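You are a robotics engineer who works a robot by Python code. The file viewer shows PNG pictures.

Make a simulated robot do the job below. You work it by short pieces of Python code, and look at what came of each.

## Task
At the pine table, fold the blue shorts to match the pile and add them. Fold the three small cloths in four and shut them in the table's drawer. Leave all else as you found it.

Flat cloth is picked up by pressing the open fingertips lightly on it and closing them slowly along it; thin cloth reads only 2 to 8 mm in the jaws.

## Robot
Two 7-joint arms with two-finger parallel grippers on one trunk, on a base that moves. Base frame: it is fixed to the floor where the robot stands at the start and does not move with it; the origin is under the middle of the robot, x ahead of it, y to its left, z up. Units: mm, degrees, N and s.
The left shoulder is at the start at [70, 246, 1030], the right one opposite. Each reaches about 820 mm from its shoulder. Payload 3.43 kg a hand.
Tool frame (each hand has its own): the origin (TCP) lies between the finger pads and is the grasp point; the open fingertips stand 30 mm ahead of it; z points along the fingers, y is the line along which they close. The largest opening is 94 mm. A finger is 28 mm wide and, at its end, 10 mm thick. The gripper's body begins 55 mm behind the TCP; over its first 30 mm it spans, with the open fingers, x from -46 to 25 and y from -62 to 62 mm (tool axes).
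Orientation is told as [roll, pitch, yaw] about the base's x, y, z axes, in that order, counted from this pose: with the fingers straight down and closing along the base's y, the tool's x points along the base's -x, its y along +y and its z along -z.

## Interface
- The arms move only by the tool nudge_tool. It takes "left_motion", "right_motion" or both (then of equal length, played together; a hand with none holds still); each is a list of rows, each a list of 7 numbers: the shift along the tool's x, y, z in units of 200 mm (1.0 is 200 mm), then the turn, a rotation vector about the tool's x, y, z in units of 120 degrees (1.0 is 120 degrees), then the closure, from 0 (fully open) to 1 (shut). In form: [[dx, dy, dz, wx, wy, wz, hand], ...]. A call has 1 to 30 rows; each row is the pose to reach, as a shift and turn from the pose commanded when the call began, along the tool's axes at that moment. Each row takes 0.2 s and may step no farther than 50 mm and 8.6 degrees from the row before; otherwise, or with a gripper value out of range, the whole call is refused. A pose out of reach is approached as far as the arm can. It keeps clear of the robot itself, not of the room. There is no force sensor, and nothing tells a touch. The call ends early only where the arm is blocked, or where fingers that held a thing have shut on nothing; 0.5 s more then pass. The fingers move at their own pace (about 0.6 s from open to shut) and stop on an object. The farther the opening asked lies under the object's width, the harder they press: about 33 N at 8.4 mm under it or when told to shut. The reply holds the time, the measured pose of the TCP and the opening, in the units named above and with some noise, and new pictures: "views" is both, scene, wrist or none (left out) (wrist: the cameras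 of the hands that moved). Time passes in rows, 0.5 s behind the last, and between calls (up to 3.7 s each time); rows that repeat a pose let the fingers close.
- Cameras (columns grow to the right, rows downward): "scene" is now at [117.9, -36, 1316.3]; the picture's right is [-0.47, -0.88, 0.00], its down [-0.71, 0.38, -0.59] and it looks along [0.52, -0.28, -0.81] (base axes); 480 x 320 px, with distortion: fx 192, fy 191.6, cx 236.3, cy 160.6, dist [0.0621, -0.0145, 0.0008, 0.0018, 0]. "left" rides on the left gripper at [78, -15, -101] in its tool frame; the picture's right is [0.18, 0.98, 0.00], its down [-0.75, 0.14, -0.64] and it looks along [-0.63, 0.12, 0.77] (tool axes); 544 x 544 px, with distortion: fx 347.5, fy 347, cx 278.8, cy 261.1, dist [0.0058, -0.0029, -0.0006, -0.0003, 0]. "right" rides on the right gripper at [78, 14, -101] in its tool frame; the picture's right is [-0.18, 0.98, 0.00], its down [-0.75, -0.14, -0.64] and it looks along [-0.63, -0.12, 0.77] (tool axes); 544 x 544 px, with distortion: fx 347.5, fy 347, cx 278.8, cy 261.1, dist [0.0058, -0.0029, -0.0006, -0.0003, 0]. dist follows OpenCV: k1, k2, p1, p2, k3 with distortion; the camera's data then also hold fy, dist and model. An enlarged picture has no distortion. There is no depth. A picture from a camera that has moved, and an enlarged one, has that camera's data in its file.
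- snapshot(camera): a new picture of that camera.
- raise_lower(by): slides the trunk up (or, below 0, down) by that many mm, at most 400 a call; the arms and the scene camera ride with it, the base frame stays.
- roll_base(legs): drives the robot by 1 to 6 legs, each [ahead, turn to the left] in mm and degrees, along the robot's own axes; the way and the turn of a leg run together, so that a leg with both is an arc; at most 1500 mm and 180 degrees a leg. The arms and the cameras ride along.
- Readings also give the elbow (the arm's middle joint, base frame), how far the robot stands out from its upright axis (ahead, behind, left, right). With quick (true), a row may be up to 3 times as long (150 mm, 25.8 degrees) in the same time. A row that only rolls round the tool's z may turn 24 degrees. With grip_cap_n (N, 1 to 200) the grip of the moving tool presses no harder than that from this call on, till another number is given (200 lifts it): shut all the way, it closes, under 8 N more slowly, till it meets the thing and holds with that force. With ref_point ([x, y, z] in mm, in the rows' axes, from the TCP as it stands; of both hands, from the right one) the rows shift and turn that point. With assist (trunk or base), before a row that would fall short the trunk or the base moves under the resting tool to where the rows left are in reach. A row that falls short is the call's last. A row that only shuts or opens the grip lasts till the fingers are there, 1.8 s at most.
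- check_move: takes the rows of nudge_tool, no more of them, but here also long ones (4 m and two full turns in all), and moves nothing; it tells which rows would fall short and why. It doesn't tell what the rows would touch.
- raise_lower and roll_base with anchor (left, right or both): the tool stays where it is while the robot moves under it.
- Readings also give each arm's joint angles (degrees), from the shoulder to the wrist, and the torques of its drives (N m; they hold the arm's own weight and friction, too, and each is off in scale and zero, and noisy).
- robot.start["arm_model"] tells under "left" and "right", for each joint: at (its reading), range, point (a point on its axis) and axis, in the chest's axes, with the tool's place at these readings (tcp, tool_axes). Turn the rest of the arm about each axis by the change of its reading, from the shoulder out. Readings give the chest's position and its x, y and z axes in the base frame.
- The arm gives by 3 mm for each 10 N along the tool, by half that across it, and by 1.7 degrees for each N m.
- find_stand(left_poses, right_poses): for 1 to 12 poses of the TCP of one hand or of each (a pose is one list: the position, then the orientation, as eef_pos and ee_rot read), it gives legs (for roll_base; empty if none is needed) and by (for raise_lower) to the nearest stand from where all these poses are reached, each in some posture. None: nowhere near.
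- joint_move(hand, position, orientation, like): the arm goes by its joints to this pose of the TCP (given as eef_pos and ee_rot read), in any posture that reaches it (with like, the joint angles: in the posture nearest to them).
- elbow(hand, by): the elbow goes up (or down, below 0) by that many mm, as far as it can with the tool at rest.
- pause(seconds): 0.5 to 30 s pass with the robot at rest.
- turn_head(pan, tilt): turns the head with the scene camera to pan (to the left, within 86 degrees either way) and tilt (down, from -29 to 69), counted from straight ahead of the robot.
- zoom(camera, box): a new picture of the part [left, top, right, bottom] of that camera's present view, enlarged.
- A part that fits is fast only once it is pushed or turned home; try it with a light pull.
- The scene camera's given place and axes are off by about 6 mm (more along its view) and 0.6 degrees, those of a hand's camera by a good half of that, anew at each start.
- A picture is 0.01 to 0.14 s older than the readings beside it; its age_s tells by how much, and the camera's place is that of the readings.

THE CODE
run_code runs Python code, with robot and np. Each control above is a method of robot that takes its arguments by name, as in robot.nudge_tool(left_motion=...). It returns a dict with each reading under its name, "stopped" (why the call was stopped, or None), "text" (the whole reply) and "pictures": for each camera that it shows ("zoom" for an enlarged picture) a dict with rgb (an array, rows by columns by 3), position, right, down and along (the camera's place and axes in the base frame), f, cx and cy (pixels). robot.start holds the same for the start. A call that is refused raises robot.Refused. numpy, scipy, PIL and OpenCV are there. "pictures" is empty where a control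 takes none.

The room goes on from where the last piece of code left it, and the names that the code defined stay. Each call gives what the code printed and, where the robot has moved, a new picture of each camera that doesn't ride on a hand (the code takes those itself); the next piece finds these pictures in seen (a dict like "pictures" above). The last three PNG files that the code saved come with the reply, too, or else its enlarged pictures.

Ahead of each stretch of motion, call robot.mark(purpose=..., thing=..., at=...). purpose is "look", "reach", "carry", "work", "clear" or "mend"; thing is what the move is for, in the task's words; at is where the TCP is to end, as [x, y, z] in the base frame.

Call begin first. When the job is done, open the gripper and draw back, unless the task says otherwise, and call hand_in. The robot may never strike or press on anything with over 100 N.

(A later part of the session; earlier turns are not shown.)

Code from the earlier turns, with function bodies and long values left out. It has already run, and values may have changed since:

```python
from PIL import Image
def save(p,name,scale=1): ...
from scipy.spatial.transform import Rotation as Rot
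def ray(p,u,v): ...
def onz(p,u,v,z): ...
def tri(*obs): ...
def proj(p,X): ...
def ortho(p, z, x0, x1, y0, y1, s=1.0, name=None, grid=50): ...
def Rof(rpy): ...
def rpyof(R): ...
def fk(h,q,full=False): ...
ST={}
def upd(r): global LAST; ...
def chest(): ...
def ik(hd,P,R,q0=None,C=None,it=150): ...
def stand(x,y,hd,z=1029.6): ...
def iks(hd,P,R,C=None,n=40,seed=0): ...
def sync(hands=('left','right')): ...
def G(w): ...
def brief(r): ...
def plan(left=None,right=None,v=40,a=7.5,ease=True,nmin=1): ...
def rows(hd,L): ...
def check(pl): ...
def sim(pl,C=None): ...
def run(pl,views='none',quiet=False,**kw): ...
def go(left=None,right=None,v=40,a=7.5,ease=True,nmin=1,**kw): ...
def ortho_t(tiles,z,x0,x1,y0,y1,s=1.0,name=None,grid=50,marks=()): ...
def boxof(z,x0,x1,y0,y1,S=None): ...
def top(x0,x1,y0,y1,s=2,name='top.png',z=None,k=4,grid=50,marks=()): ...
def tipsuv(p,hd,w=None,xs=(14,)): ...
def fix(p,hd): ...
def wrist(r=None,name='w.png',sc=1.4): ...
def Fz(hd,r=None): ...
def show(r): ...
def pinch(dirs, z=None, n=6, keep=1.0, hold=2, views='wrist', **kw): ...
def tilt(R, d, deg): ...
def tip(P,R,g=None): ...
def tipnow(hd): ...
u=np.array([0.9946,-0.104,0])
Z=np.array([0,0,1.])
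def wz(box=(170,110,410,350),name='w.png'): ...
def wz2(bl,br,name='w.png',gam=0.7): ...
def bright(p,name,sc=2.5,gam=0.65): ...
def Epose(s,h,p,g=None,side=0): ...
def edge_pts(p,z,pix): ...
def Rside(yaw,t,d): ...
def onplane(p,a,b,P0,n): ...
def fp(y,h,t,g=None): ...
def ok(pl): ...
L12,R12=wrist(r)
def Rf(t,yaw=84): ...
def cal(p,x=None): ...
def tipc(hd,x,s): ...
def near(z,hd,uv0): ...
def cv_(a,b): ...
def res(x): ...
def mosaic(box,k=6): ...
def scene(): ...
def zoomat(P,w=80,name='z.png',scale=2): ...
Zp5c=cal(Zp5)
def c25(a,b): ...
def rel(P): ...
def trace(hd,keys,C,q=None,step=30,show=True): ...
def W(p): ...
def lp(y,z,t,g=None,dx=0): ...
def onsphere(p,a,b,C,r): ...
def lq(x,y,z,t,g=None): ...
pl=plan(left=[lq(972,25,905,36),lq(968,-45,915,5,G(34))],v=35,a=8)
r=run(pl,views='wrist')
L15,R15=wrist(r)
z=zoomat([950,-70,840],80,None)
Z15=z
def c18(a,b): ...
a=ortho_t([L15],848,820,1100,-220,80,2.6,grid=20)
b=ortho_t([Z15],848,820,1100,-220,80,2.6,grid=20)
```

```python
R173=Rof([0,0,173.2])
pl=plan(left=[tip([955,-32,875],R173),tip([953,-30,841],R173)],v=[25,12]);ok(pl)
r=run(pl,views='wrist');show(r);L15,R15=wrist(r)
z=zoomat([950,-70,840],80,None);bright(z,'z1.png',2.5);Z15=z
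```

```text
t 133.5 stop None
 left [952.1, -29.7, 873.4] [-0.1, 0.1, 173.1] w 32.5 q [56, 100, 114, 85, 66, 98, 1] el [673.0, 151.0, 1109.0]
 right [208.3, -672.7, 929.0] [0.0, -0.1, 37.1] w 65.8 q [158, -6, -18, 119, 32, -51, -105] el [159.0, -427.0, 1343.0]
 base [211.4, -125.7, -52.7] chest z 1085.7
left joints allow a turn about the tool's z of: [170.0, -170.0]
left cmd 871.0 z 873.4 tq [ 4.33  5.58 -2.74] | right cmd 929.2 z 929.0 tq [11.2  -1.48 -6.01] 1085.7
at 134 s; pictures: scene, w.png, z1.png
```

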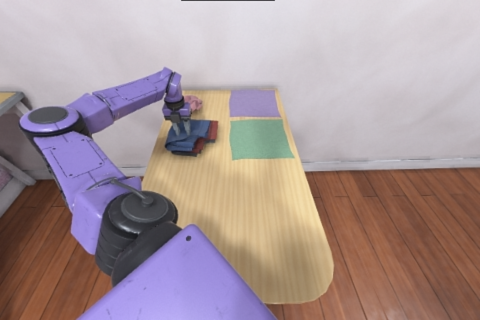

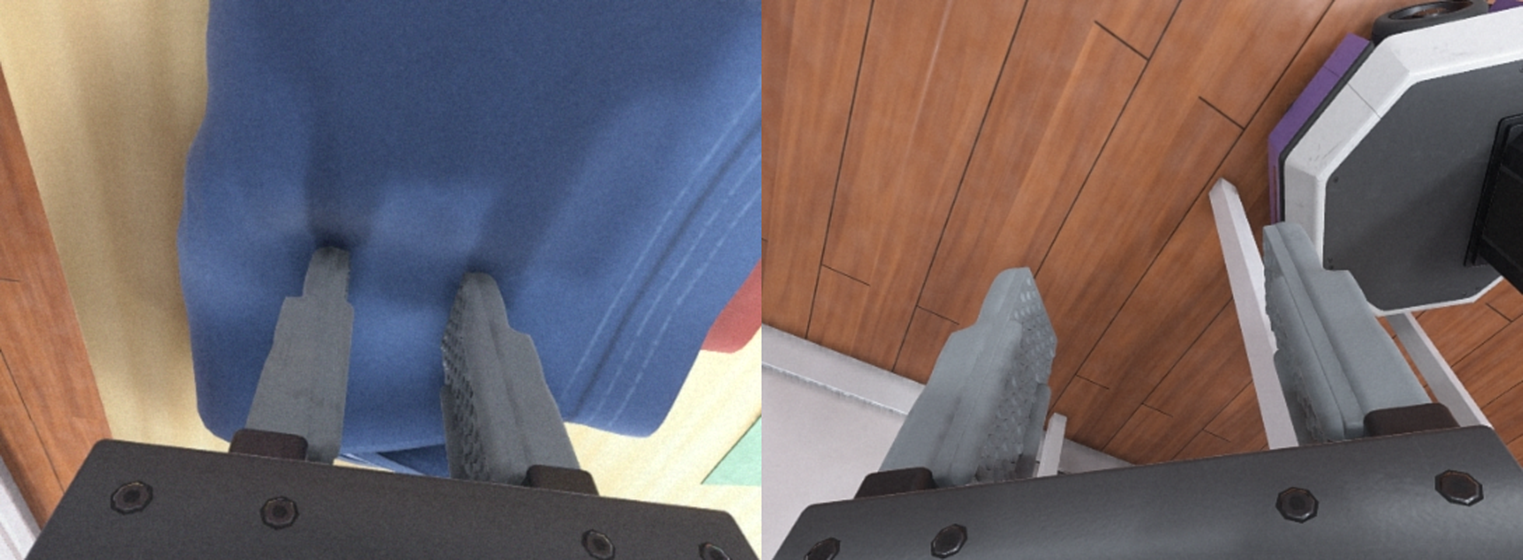

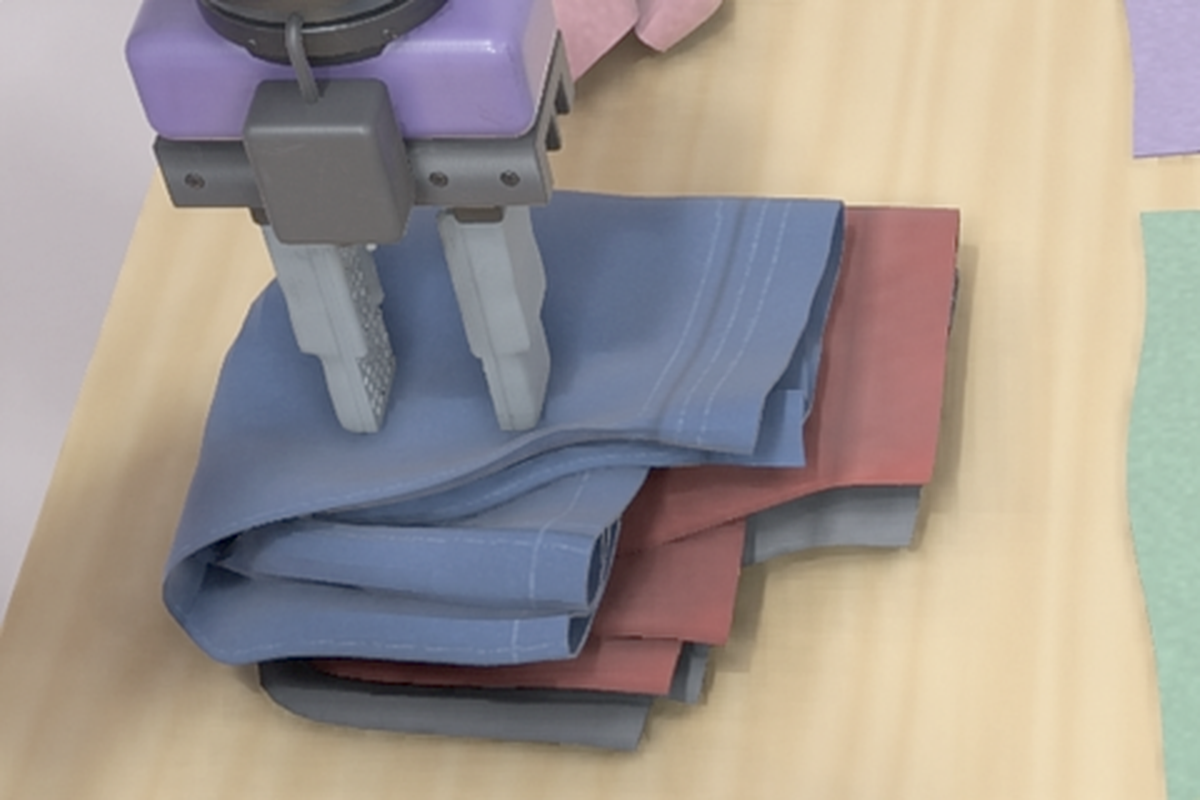

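```python
pl=plan(left=[([954,-34,872.8],None,None),([961,-62,872.8],None,None)],v=10);ok(pl)
r=run(pl,quiet=True);show(r)
robot.mark(purpose='clear',thing='the folded blue shorts',at=[1030,-10,935])
pl=plan(left=[([962,-62,905],None,None),([1020,-15,935],tilt(R173,u,5),G(30))],v=30);ok(pl)
r=run(pl,views='wrist');sync();L16,R16=wrist(r)
z=zoomat([980,-70,840],80,None);bright(z,'z1.png',2.5);Z16=z
```

```text
left cmd 872.8 z 874.4 tq [ 7.    7.13 -2.07] | right cmd 929.2 z 929.3 tq [11.39 -1.42 -5.74] 1085.6
t 137.3 stop None
 left [1019.8, -14.9, 935.5] [-0.4, 4.9, 173.0] w 29.4 q [64, 91, 122, 67, 49, 112, -15] el [697.0, 119.0, 1091.0]
 right [208.9, -672.8, 929.1] [0.0, 0.0, 37.1] w 65.8 q [158, -6, -18, 119, 32, -51, -105] el [159.0, -427.0, 1343.0]
 base [211.4, -125.7, -52.7] chest z 1085.6
left joints allow a turn about the tool's z of: [150.0, -180.0]
at 137 s; pictures: scene, w.png, z1.png
```

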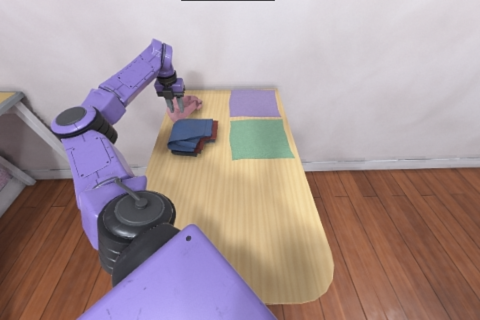

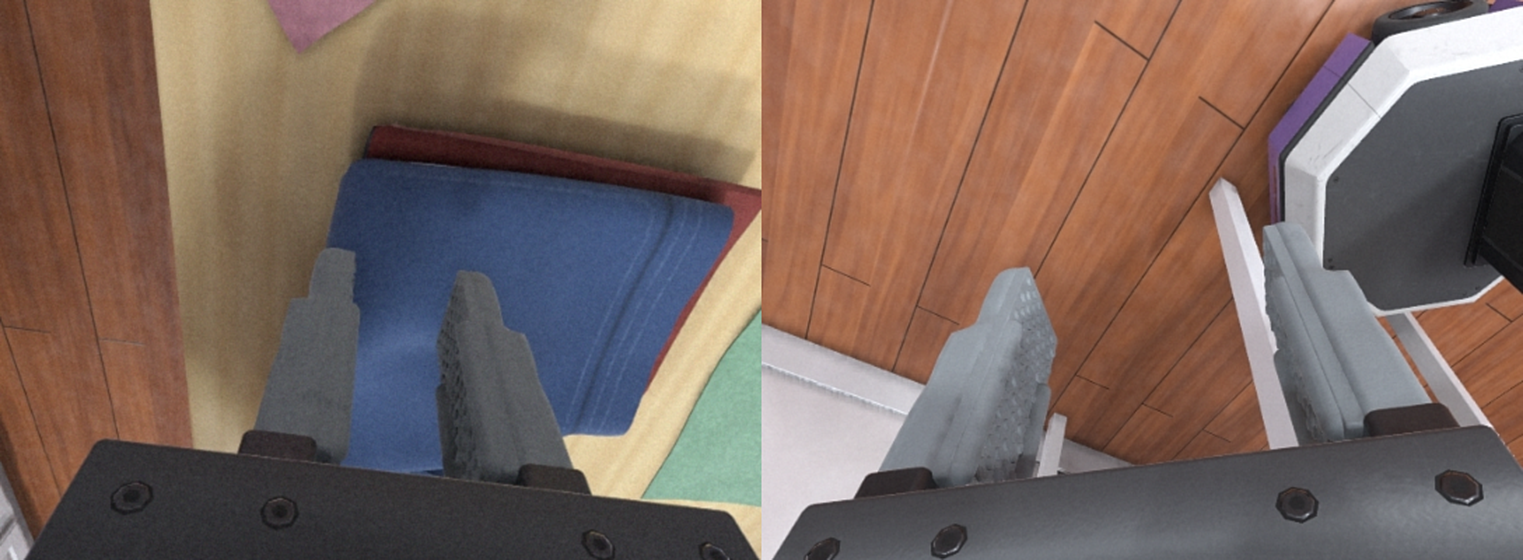

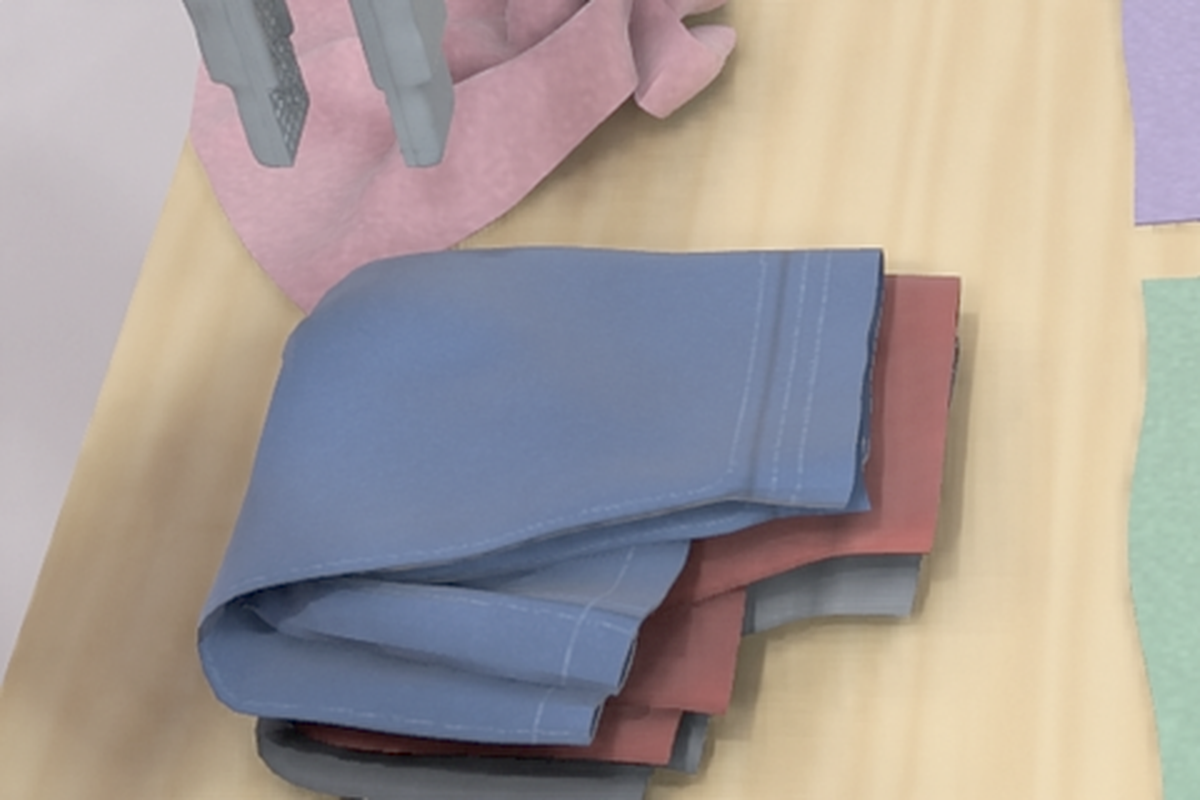

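```python
def c14(a,b,r=False): return ((a-(761.6 if r else 0))/1.4-0.14,b/1.4-0.14)
for k,(a,b) in {'blue waist far':((882,250),(733,210)),'blue waist near':((848,505),(625,433))}.items():
    print(k,tri((Z16,*c25(*a)),(L16,*c14(*b))))
print('blue fold far',onz(L16,*c14(352,163),848).round(),'red fold far',onz(L16,*c14(374,126),828).round(),'P1',onz(L16,*c14(301,53),803).round())
a=ortho_t([L16],848,820,1140,-220,80,2.4,grid=20);b=ortho_t([Z16],848,820,1140,-220,80,2.4,grid=20)
Image.fromarray(np.hstack([a,b])).save('o2.png')
ortho_t([Zp5c],804,1040,1360,-140,110,3,'o1.png',grid=20);
```

```text
blue waist far (array([1037.9, -154.3,  839.6]), [0.7, 0.7])
blue waist near (array([ 919.2, -142.6,  847.1]), [2.8, 2.8])
blue fold far [1049.    3.  848.] red fold far [1059.   -4.  828.] P1 [1080.   27.  803.]
at 137 s; pictures: o2.png, o1.png
```

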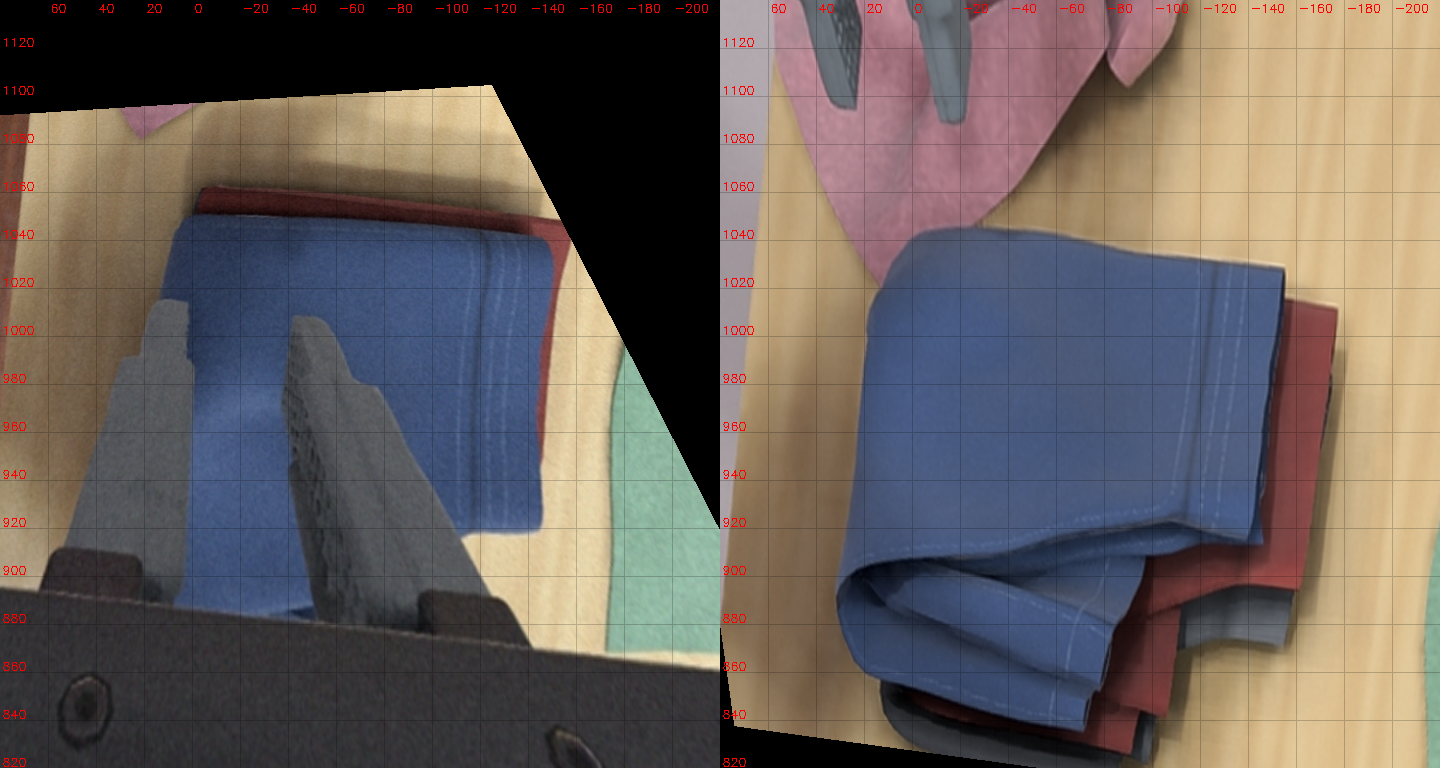

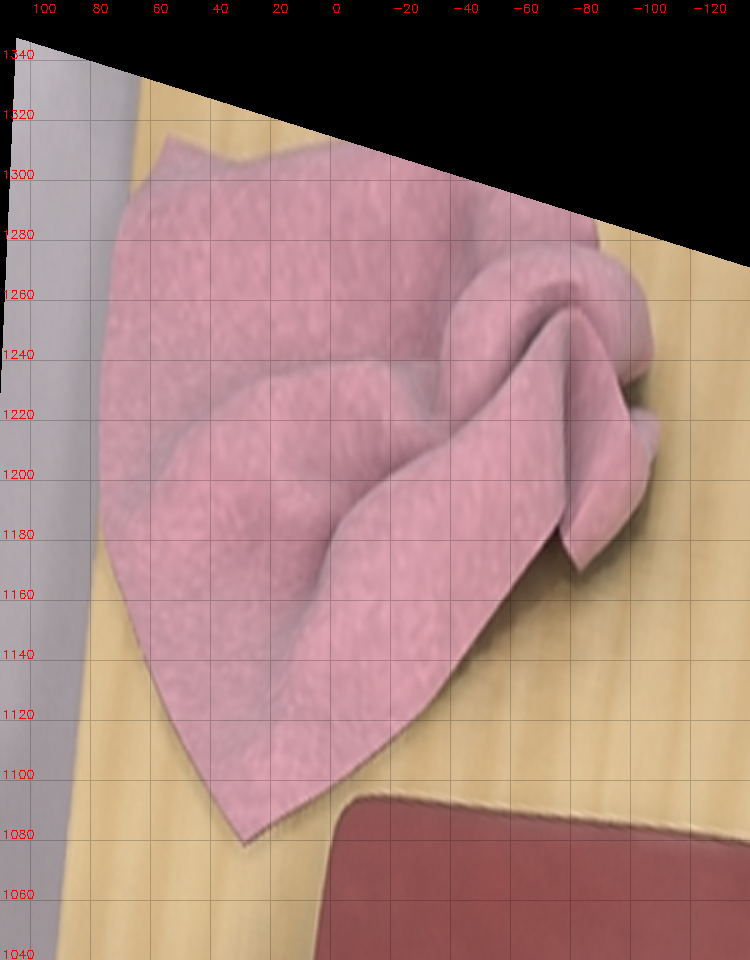

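```python
bis=np.array([np.cos(np.radians(-11)),np.sin(np.radians(-11)),0])
Rp=tilt(Rof([0,0,169]),bis,14)
pp=np.array([1080,28,0.])+40*bis
pl=plan(left=[tip(pp-25*bis+880*Z,Rp,G(28)),tip(pp+830*Z,Rp),tip(pp+804.3*Z,Rp)],v=[40,30,12]);sim(pl);ok(pl)
robot.mark(purpose='reach',thing='the pink cloth',at=pl['left'][-1][0].round().tolist())
r=run(pl,views='wrist');show(r);L17,R17=wrist(r)
```

```text
left end q [ 65.  69. 124.  23.  53.  86. -32.] worst 0.1 elbow [ 701.   26. 1047.] [ 732.  113. 1087.]
t 139.6 stop None
 left [1112.0, 21.2, 834.6] [0.2, 14.2, 168.8] w 26.5 q [66, 70, 121, 23, 56, 85, -32] el [732.0, 28.0, 1049.0]
 right [208.5, -672.8, 929.0] [0.0, -0.1, 37.1] w 65.8 q [158, -6, -18, 119, 32, -51, -105] el [159.0, -427.0, 1343.0]
 base [211.4, -125.7, -52.7] chest z 1085.7
left joints allow a turn about the tool's z of: [140.0, -200.0]
left cmd 833.4 z 834.6 tq [ 9.11  2.6  -1.29] | right cmd 929.1 z 929.0 tq [11.21 -1.42 -5.45] 1085.7
at 140 s; pictures: scene, w.png
```

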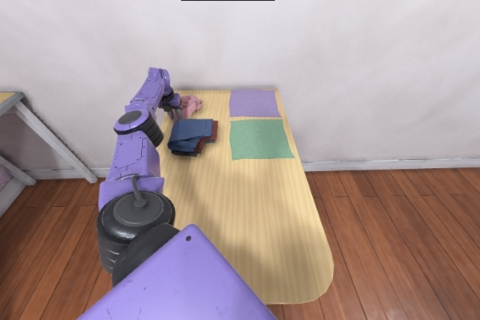

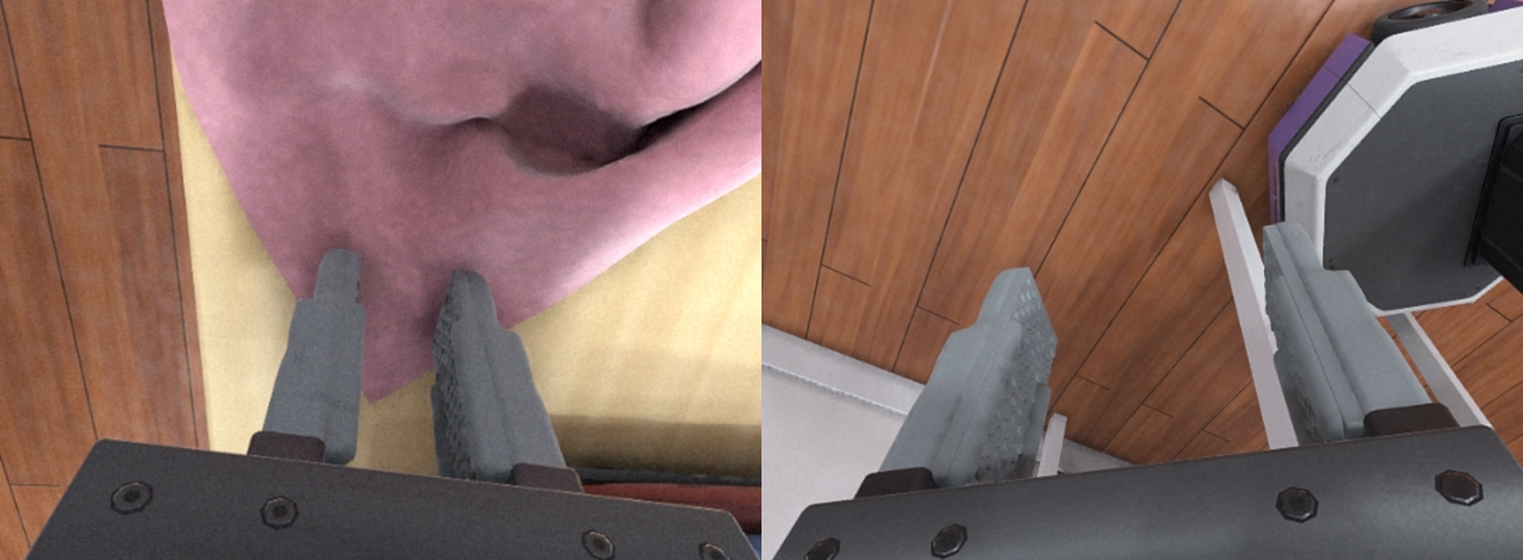

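```python
robot.mark(purpose='carry',thing='the pink cloth',at=[1100,10,1200])
r=pinch({'left':(1,0)},z=832.8,keep=0,n=5,quiet=True);print(r['left_gripper_width'])
pl=plan(left=[tip([1122,18,880],tilt(Rof([0,0,169]),bis,20)),tip([1125,5,1040],tilt(Rof([0,0,169]),bis,40)),tip([1115,-10,1195],tilt(Rof([0,0,169]),bis,58))],v=42);sim(pl);ok(pl)
r=run(pl,views='wrist');sync();L17,R17=wrist(r)
z=zoomat([1110,-10,1020],150,None);bright(z,'z1.png',2.5,0.9);Z17=z
```

```text
0.0
left end q [ 95.  92. 127.  74.  34.  87. -11.] worst 0.1 elbow [ 683.   47. 1055.] [ 727.  138. 1105.]
t 149.3 stop None
 left [1089.5, -5.0, 1210.9] [-0.1, 57.8, 169.0] w 0.0 q [88, 92, 133, 74, 34, 88, -11] el [689.0, 131.0, 1106.0]
 right [208.9, -672.7, 929.1] [0.0, 0.0, 37.1] w 65.8 q [158, -7, -18, 119, 32, -51, -105] el [159.0, -427.0, 1343.0]
 base [211.4, -125.7, -52.7] chest z 1085.6
left joints allow a turn about the tool's z of: [160.0, -180.0]
at 149 s; pictures: scene, w.png, z1.png
```

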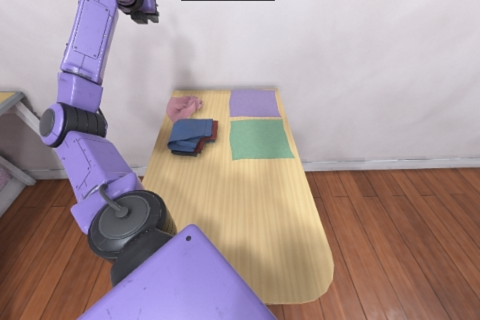

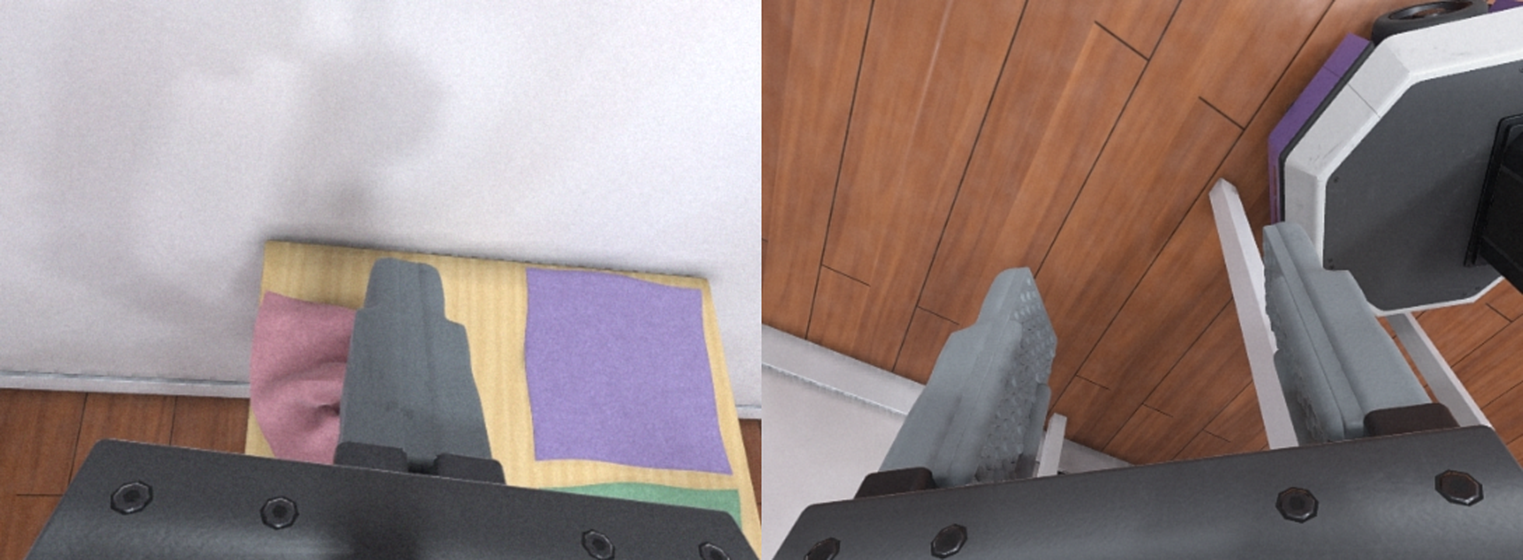

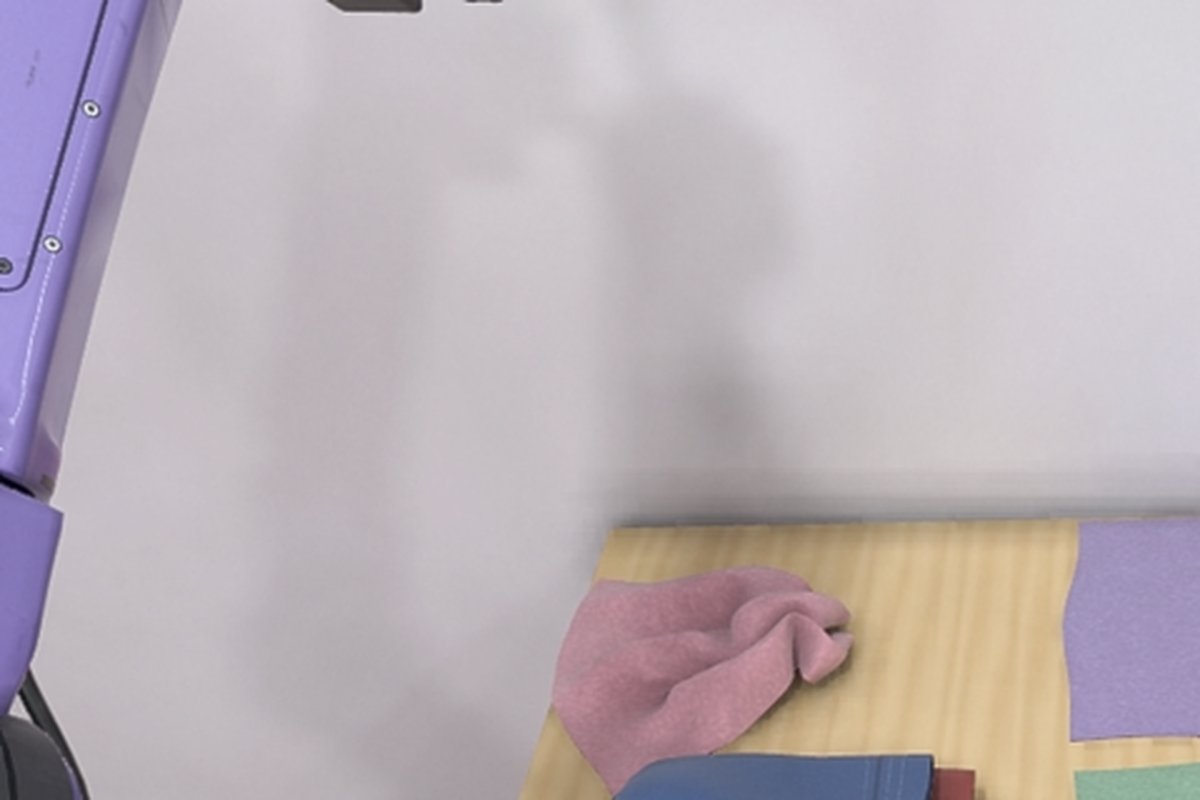

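```python
robot.mark(purpose='mend',thing='the pink cloth',at=[1125,-80,900])
d4=np.array([1,0,0.])
R4_=tilt(Rof([0,0,178]),d4,33)
pl=plan(left=[tip([1135,-50,1020],tilt(Rof([0,0,174]),d4,42),G(30)),tip([1150,-82,872],R4_,G(40))],v=45);sim(pl);ok(pl)
r=run(pl,views='wrist');sync();L18,R18=wrist(r,None)
save(L18,'l.png',1.8)
Z18=zoomat([1200,-60,815],80,None);bright(Z18,'z1.png',2.5,0.9)
Zq=zoomat([1200,-60,815],80,None)
save(Z17,'z2.png',1)
```

```text
left end q [ 71.  77. 110.  55.  48.  71.  13.] worst 0.0 elbow [ 689.   59. 1065.] [ 725.  131. 1104.]
t 151.7 stop None
 left [1134.5, -83.3, 897.9] [-1.2, 33.3, 177.6] w 39.0 q [73, 77, 108, 54, 48, 71, 13] el [725.0, 58.0, 1067.0]
 right [208.8, -672.7, 929.1] [0.0, 0.0, 37.1] w 65.8 q [158, -6, -18, 119, 32, -51, -105] el [159.0, -427.0, 1343.0]
 base [211.4, -125.7, -52.7] chest z 1085.6
left joints allow a turn about the tool's z of: [180.0, -160.0]
at 152 s; pictures: scene, l.png, z1.png, z2.png
```

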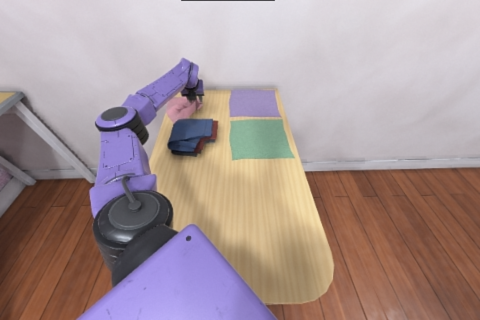

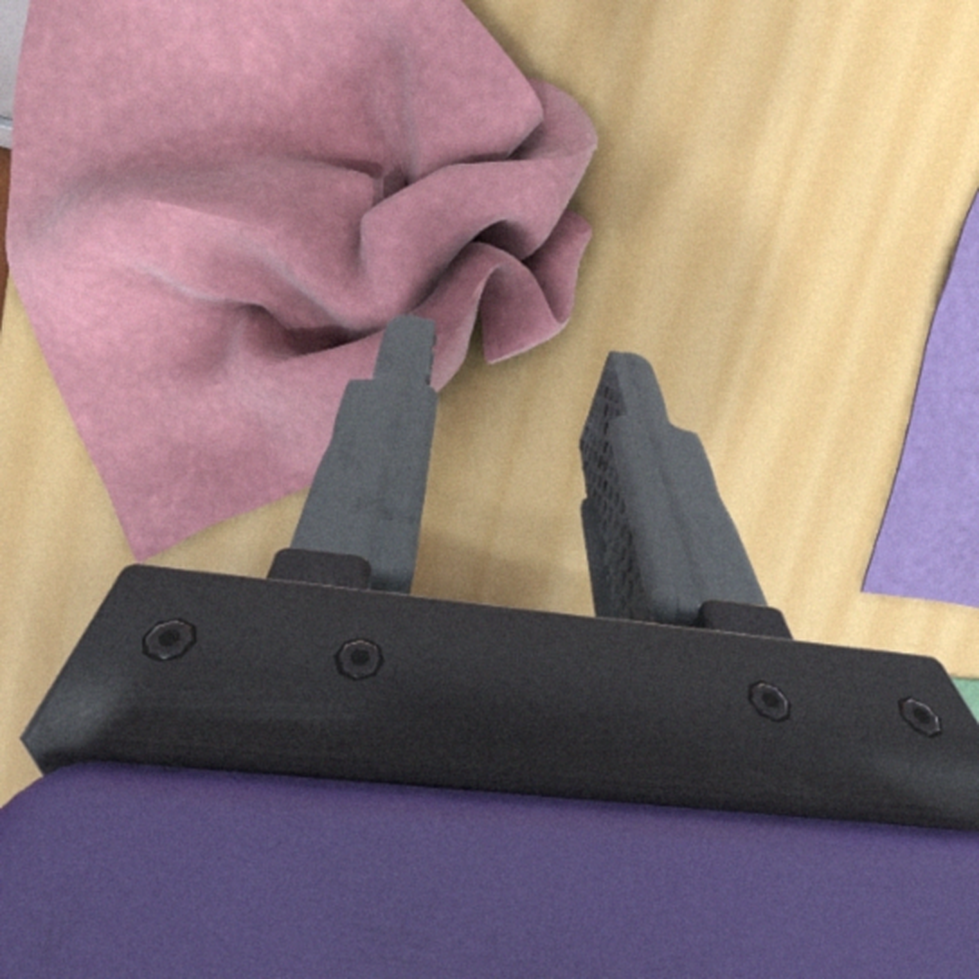

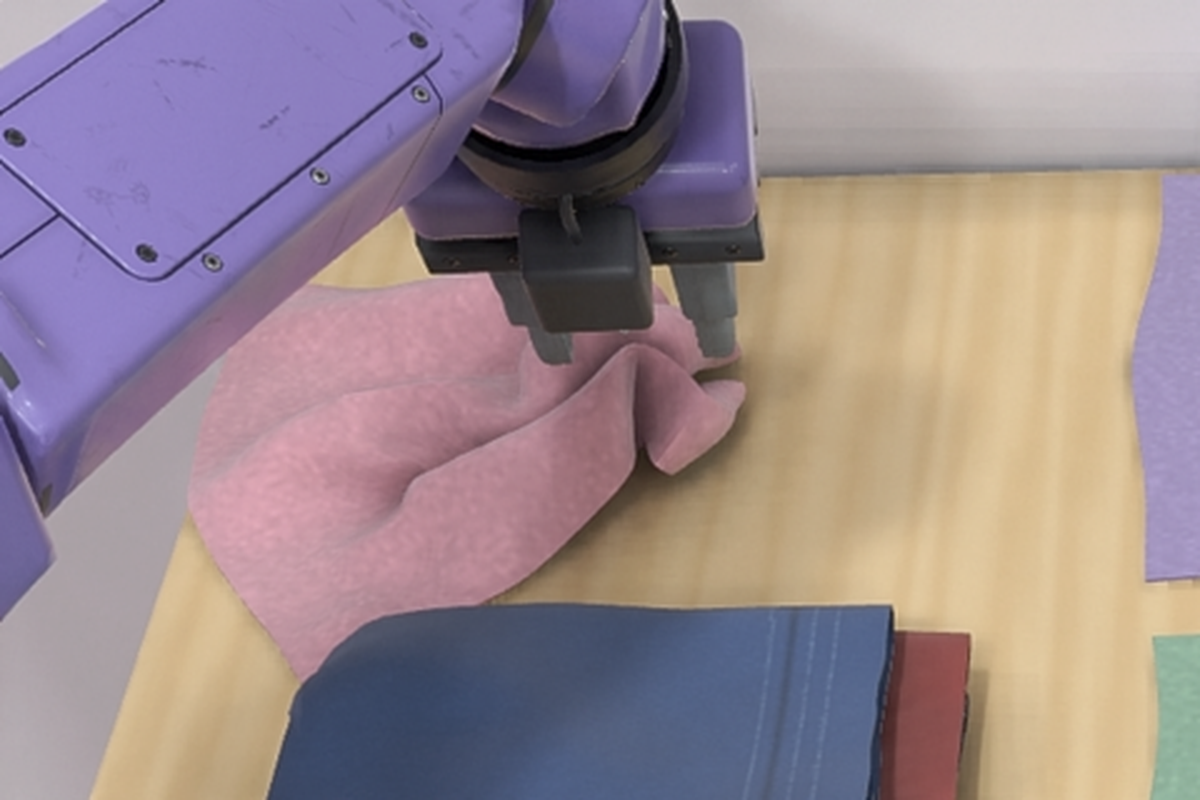

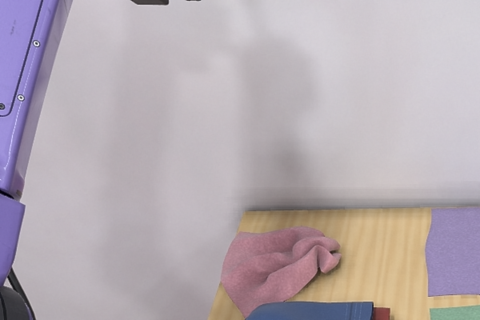

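```python
for k,(a,b) in {'tip':((667,474),(488,363)),'apex':((637,360),(496,266)),'side':((733,420),(563,326)),'side2':((744,385),(589,226)),'edge':((634,470),(440,392))}.items():
    print(k,tri((Z18,*c25(*a)),(L18,*c18(*b))))
print('P1',onz(L18,*c18(140,560),803).round())
z=fix(robot.zoom(camera='left',box=[220,90,360,230])['pictures']['zoom'],'left');save(z,'l.png',1.6)
```

```text
tip (array([1159.1,  -81.2,  810.3]), [1.6, 1.6])
apex (array([1185. ,  -77.1,  837.9]), [0.0, 0.0])
side (array([1173.7, -104.1,  818.9]), [2.1, 2.1])
side2 (array([1208.1, -108.4,  810.1]), [0.8, 0.8])
edge (array([1147.6,  -69.2,  820.7]), [4.4, 4.4])
P1 [1077.   31.  803.]
at 152 s; pictures: l.png
```

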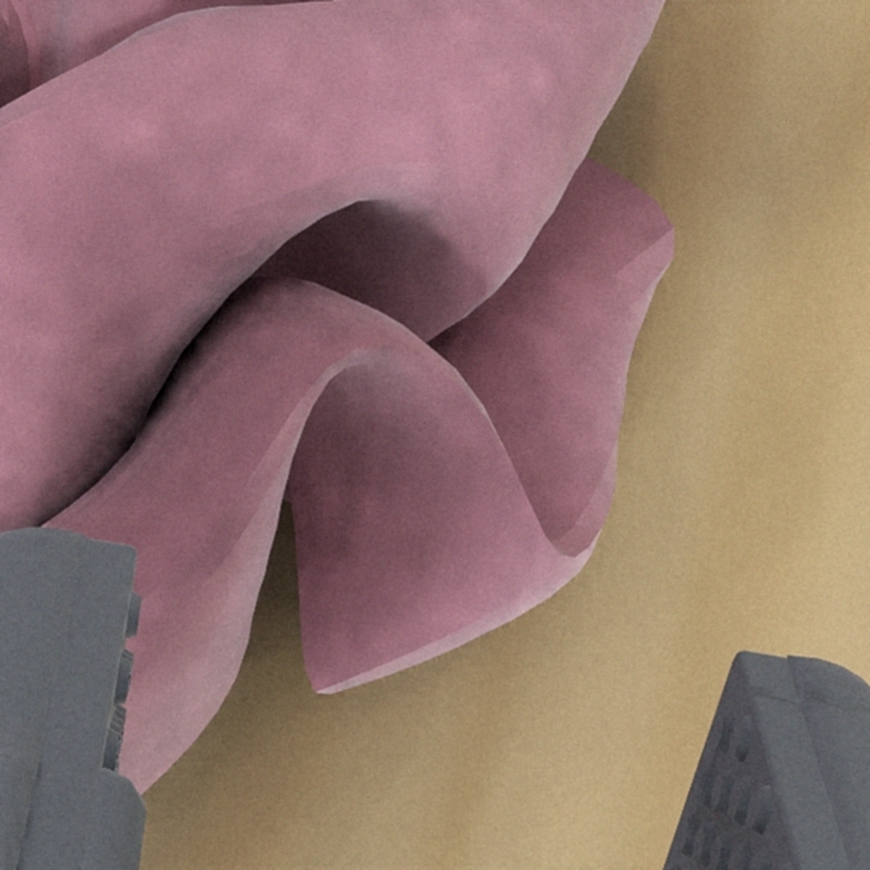

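```python
R4_=tilt(Rof([0,0,180]),d4,34)
pl=plan(left=[tip([1168,-91,845],R4_,G(46)),tip([1180,-91,811],R4_)],v=[25,15]);sim(pl);ok(pl)
r=run(pl,views='wrist',quiet=True);show(r);La,_=wrist(r,'w0.png')
r=pinch({'left':(1,0)},keep=0,n=4,quiet=True);print(r['left_gripper_width']);L19,_=wrist(r)
```

```text
left end q [ 69.  63. 109.  32.  54.  60.  10.] worst 0.1 elbow [ 729.   -3. 1040.] [ 736.   47. 1062.]
left cmd 835.9 z 836.9 tq [11.07  3.41 -2.15] | right cmd 929.1 z 929.1 tq [10.87 -1.43 -5.85] 1085.7
7.0
at 160 s; pictures: scene, w0.png, w.png
```

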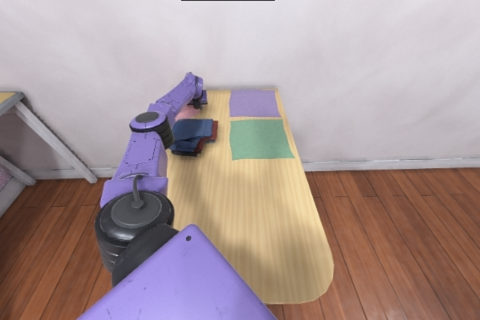

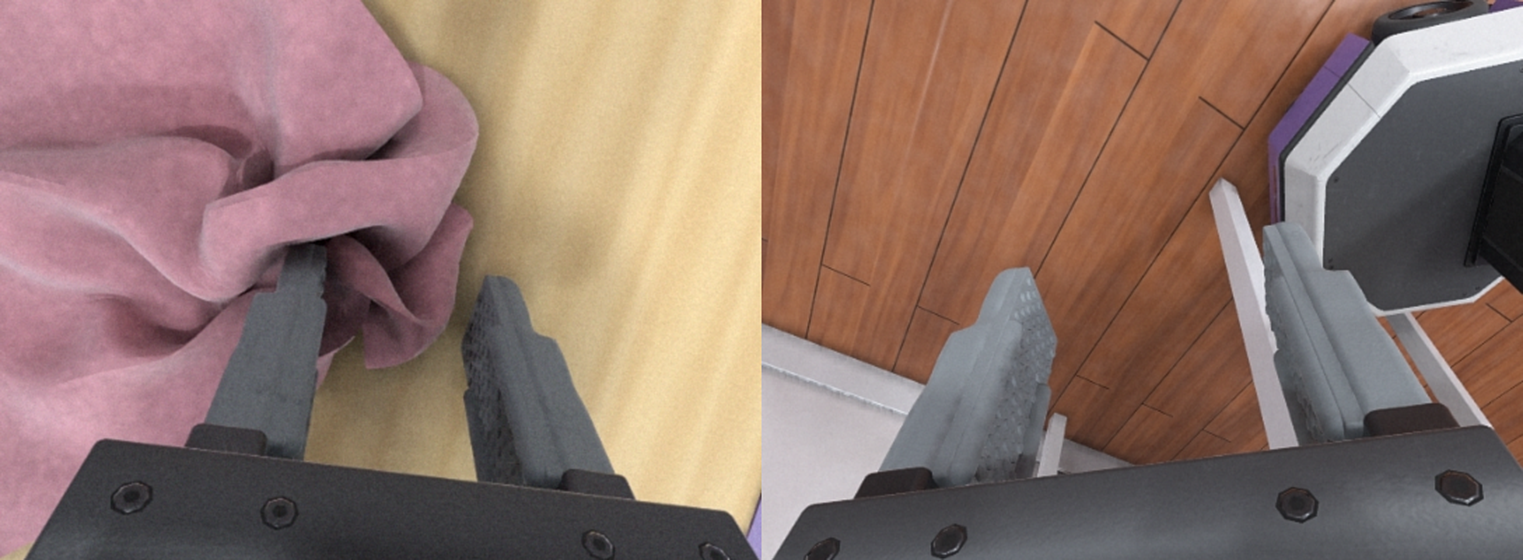

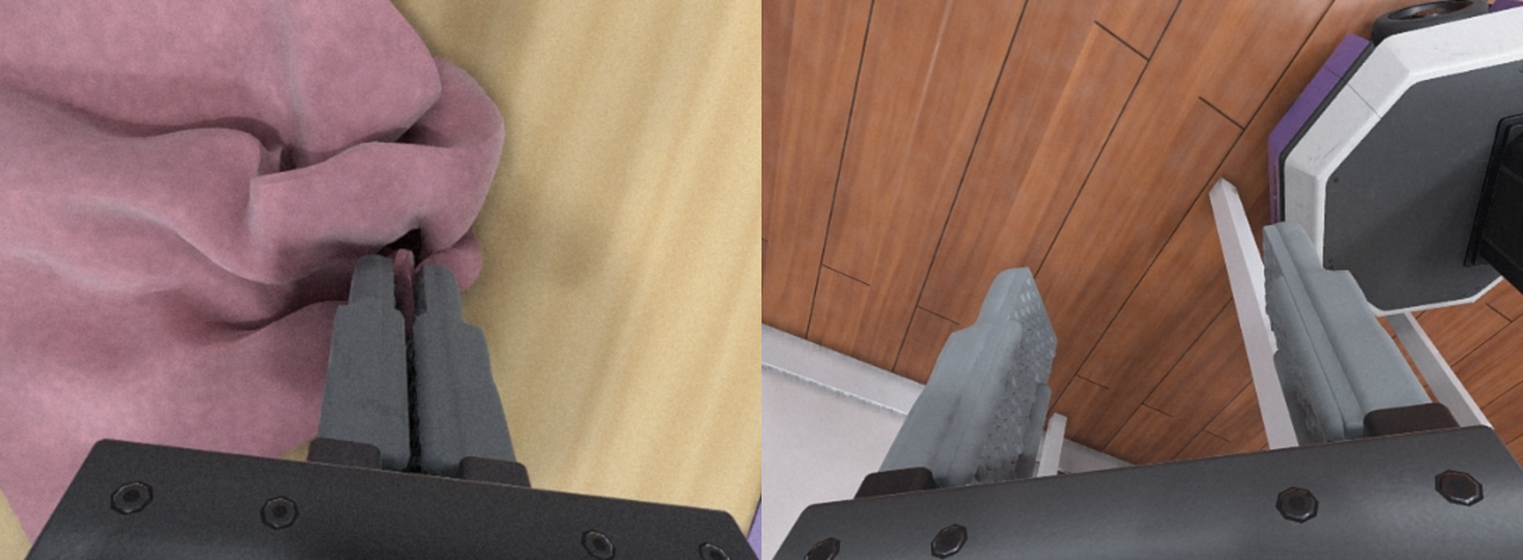

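```python
robot.mark(purpose='carry',thing='the pink cloth',at=[1140,-90,1190])
pl=plan(left=[tip([1180,-88,900],tilt(Rof([0,0,180]),d4,36)),tip([1175,-75,1050],tilt(Rof([0,0,180]),d4,42)),tip([1150,-95,1160],tilt(Rof([0,0,180]),d4,48))],v=42);sim(pl);ok(pl)
r=run(pl,views='wrist');sync();L19,_=wrist(r)
Z19=zoomat([1150,-95,990],130,None);bright(Z19,'z1.png',2.5,0.9)
```

```text
left end q [110.  70. 107.  54.  20.  96.  -2.] worst 0.1 elbow [ 728.    5. 1048.] [ 736.   41. 1136.]
t 162.8 stop None
 left [1128.3, -94.1, 1179.9] [0.0, 47.9, 179.7] w 5.2 q [110, 71, 106, 54, 21, 96, -2] el [728.0, 35.0, 1136.0]
 right [209.1, -672.6, 929.2] [0.0, 0.0, 37.1] w 65.8 q [158, -7, -18, 119, 32, -51, -105] el [159.0, -427.0, 1342.0]
 base [211.4, -125.7, -52.7] chest z 1085.5
left joints allow a turn about the tool's z of: [170.0, -180.0]
at 165 s; pictures: scene, w.png, z1.png
```

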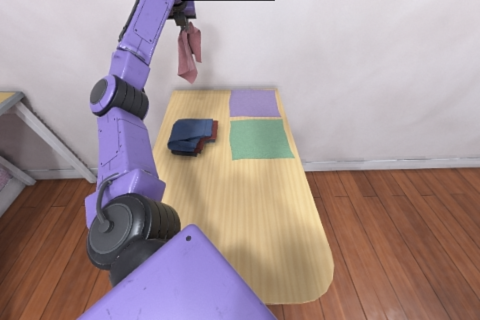

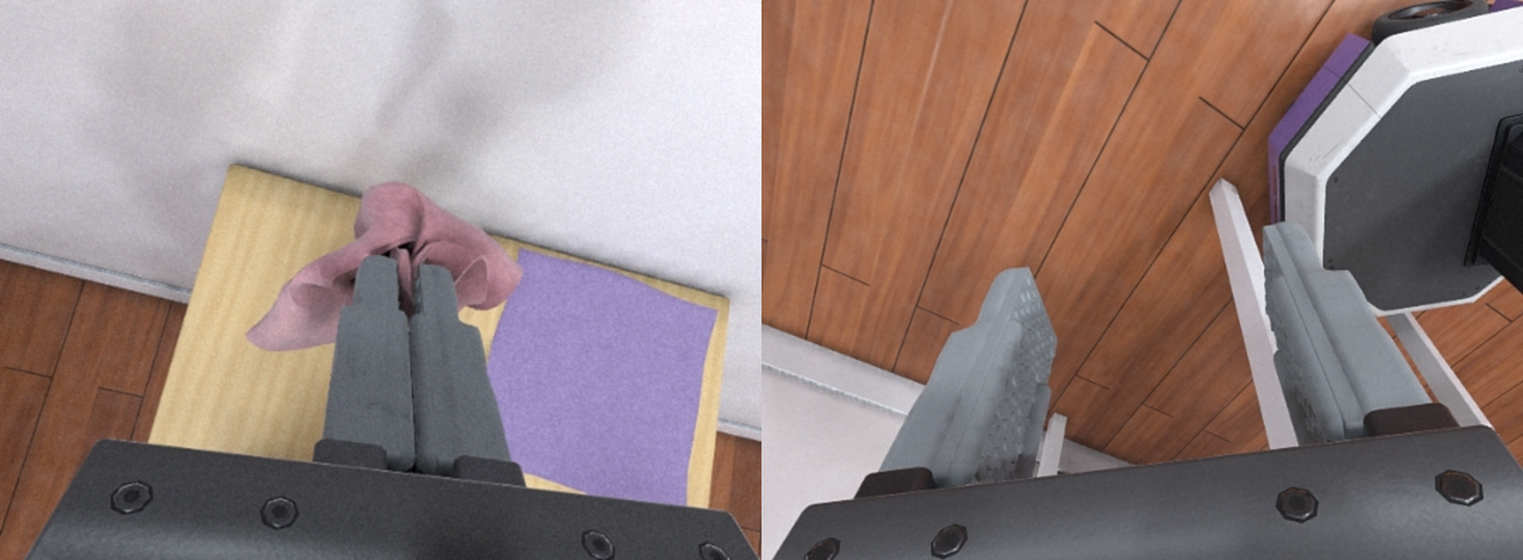

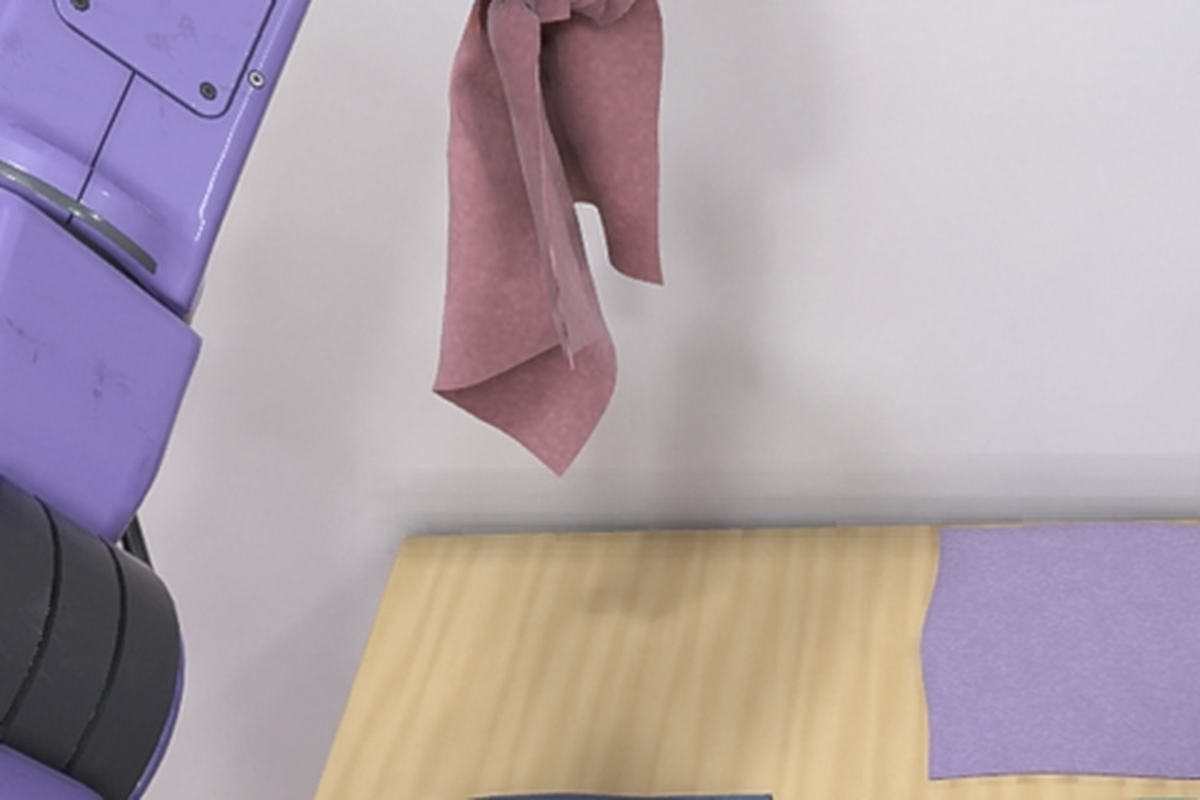

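```python
O=np.array([570,-467,0.]);ea=u/np.linalg.norm(u);eb=np.array([-ea[1],ea[0],0]);TH=np.degrees(np.arctan2(ea[1],ea[0]))
def AB(a,b,z=0): return O+a*ea+b*eb+z*Z
def ab(P): P=np.array(P,float);d=np.r_[P[:2],0]-O;return np.array([d@ea,d@eb]+list(P[2:]))
def fwd(): hh=np.radians(ST['robot x, y, heading'][2]);return np.array([np.cos(hh),np.sin(hh),0])
hd0=ST['robot x, y, heading'][2]
mid=Rot.from_euler('z',-22,degrees=True).apply(d4)
pl=plan(left=[tip([900,-270,1165],tilt(Rof([0,0,158]),mid,42)),tip(W([420,170,1140]),tilt(Rof([0,0,180+hd0]),fwd(),28))],right=[(W([415,-250,935]),None,None),(W([395,-150,940]),None,None)],v=45)
sim(pl);ok(pl)
def drive_sim(legs,pts=()):
    x,y,hh=ST['robot x, y, heading'];out=[]
    for s,t in legs:
        for i in range(20):
            hh+=t/40;x+=s/20*np.cos(np.radians(hh));y+=s/20*np.sin(np.radians(hh));hh+=t/40;out.append((x,y,hh))
        print(' leg end',ab([x,y]).round(),round(hh-TH,1))
    out=np.array(out);c=np.array([ab(o[:2]) for o in out])
    for nm,p in dict(legR=ab([412,-385]),legR2=ab([408,-422]),legR3=ab([443,-427]),legL=ab([451,87]),island=ab([60,-1250])).items(): print(nm,np.linalg.norm(c-p,axis=1).min().round(),end='; ')
    for p in pts:
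        q=np.array([ab(np.r_[o[:2],0]+Rot.from_euler('z',o[2],degrees=True).apply([p[0],p[1],0]))[:2] for o in out])
        print('\n',p,'max a',q[:,0].max().round(),'island',np.linalg.norm(q-ab([60,-1200]),axis=1).min().round(),end='')
print(ab(ST['robot x, y, heading'][:2]),hd0-TH)
legs=[[0,-66],[250,0],[480,72],[520,0],[0,131]]
drive_sim(legs,[(420,170),(395,-150),(260,450),(70,-310)])
```

```text
left end q [113.  52. 114. 122.  44. 140.  17.] worst 0.1 elbow [ 722.  -49. 1127.] [ 730.   61. 1173.]
right end q [167.  -1.  17. 126.   9. -48. -57.] worst 0.1 elbow [ 128. -423. 1343.] [ 175. -367. 1361.]
[-392.14990536  302.1557574 ] -46.73057992760772
 leg end [-392.  302.] -112.7
 leg end [-489.   72.] -112.7
 leg end [-386. -366.] -40.7
 leg end [   8. -705.] -40.7
 leg end [   8. -705.] 90.3
legR 301.0; legR2 315.0; legR3 348.0; legL 320.0; island 380.0; 
 (420, 170) max a 461.0 island 295.0
 (395, -150) max a 430.0 island 103.0
 (260, 450) max a 499.0 island 335.0
 (70, -310) max a 326.0 island 37.0
at 165 s; pictures: scene
```

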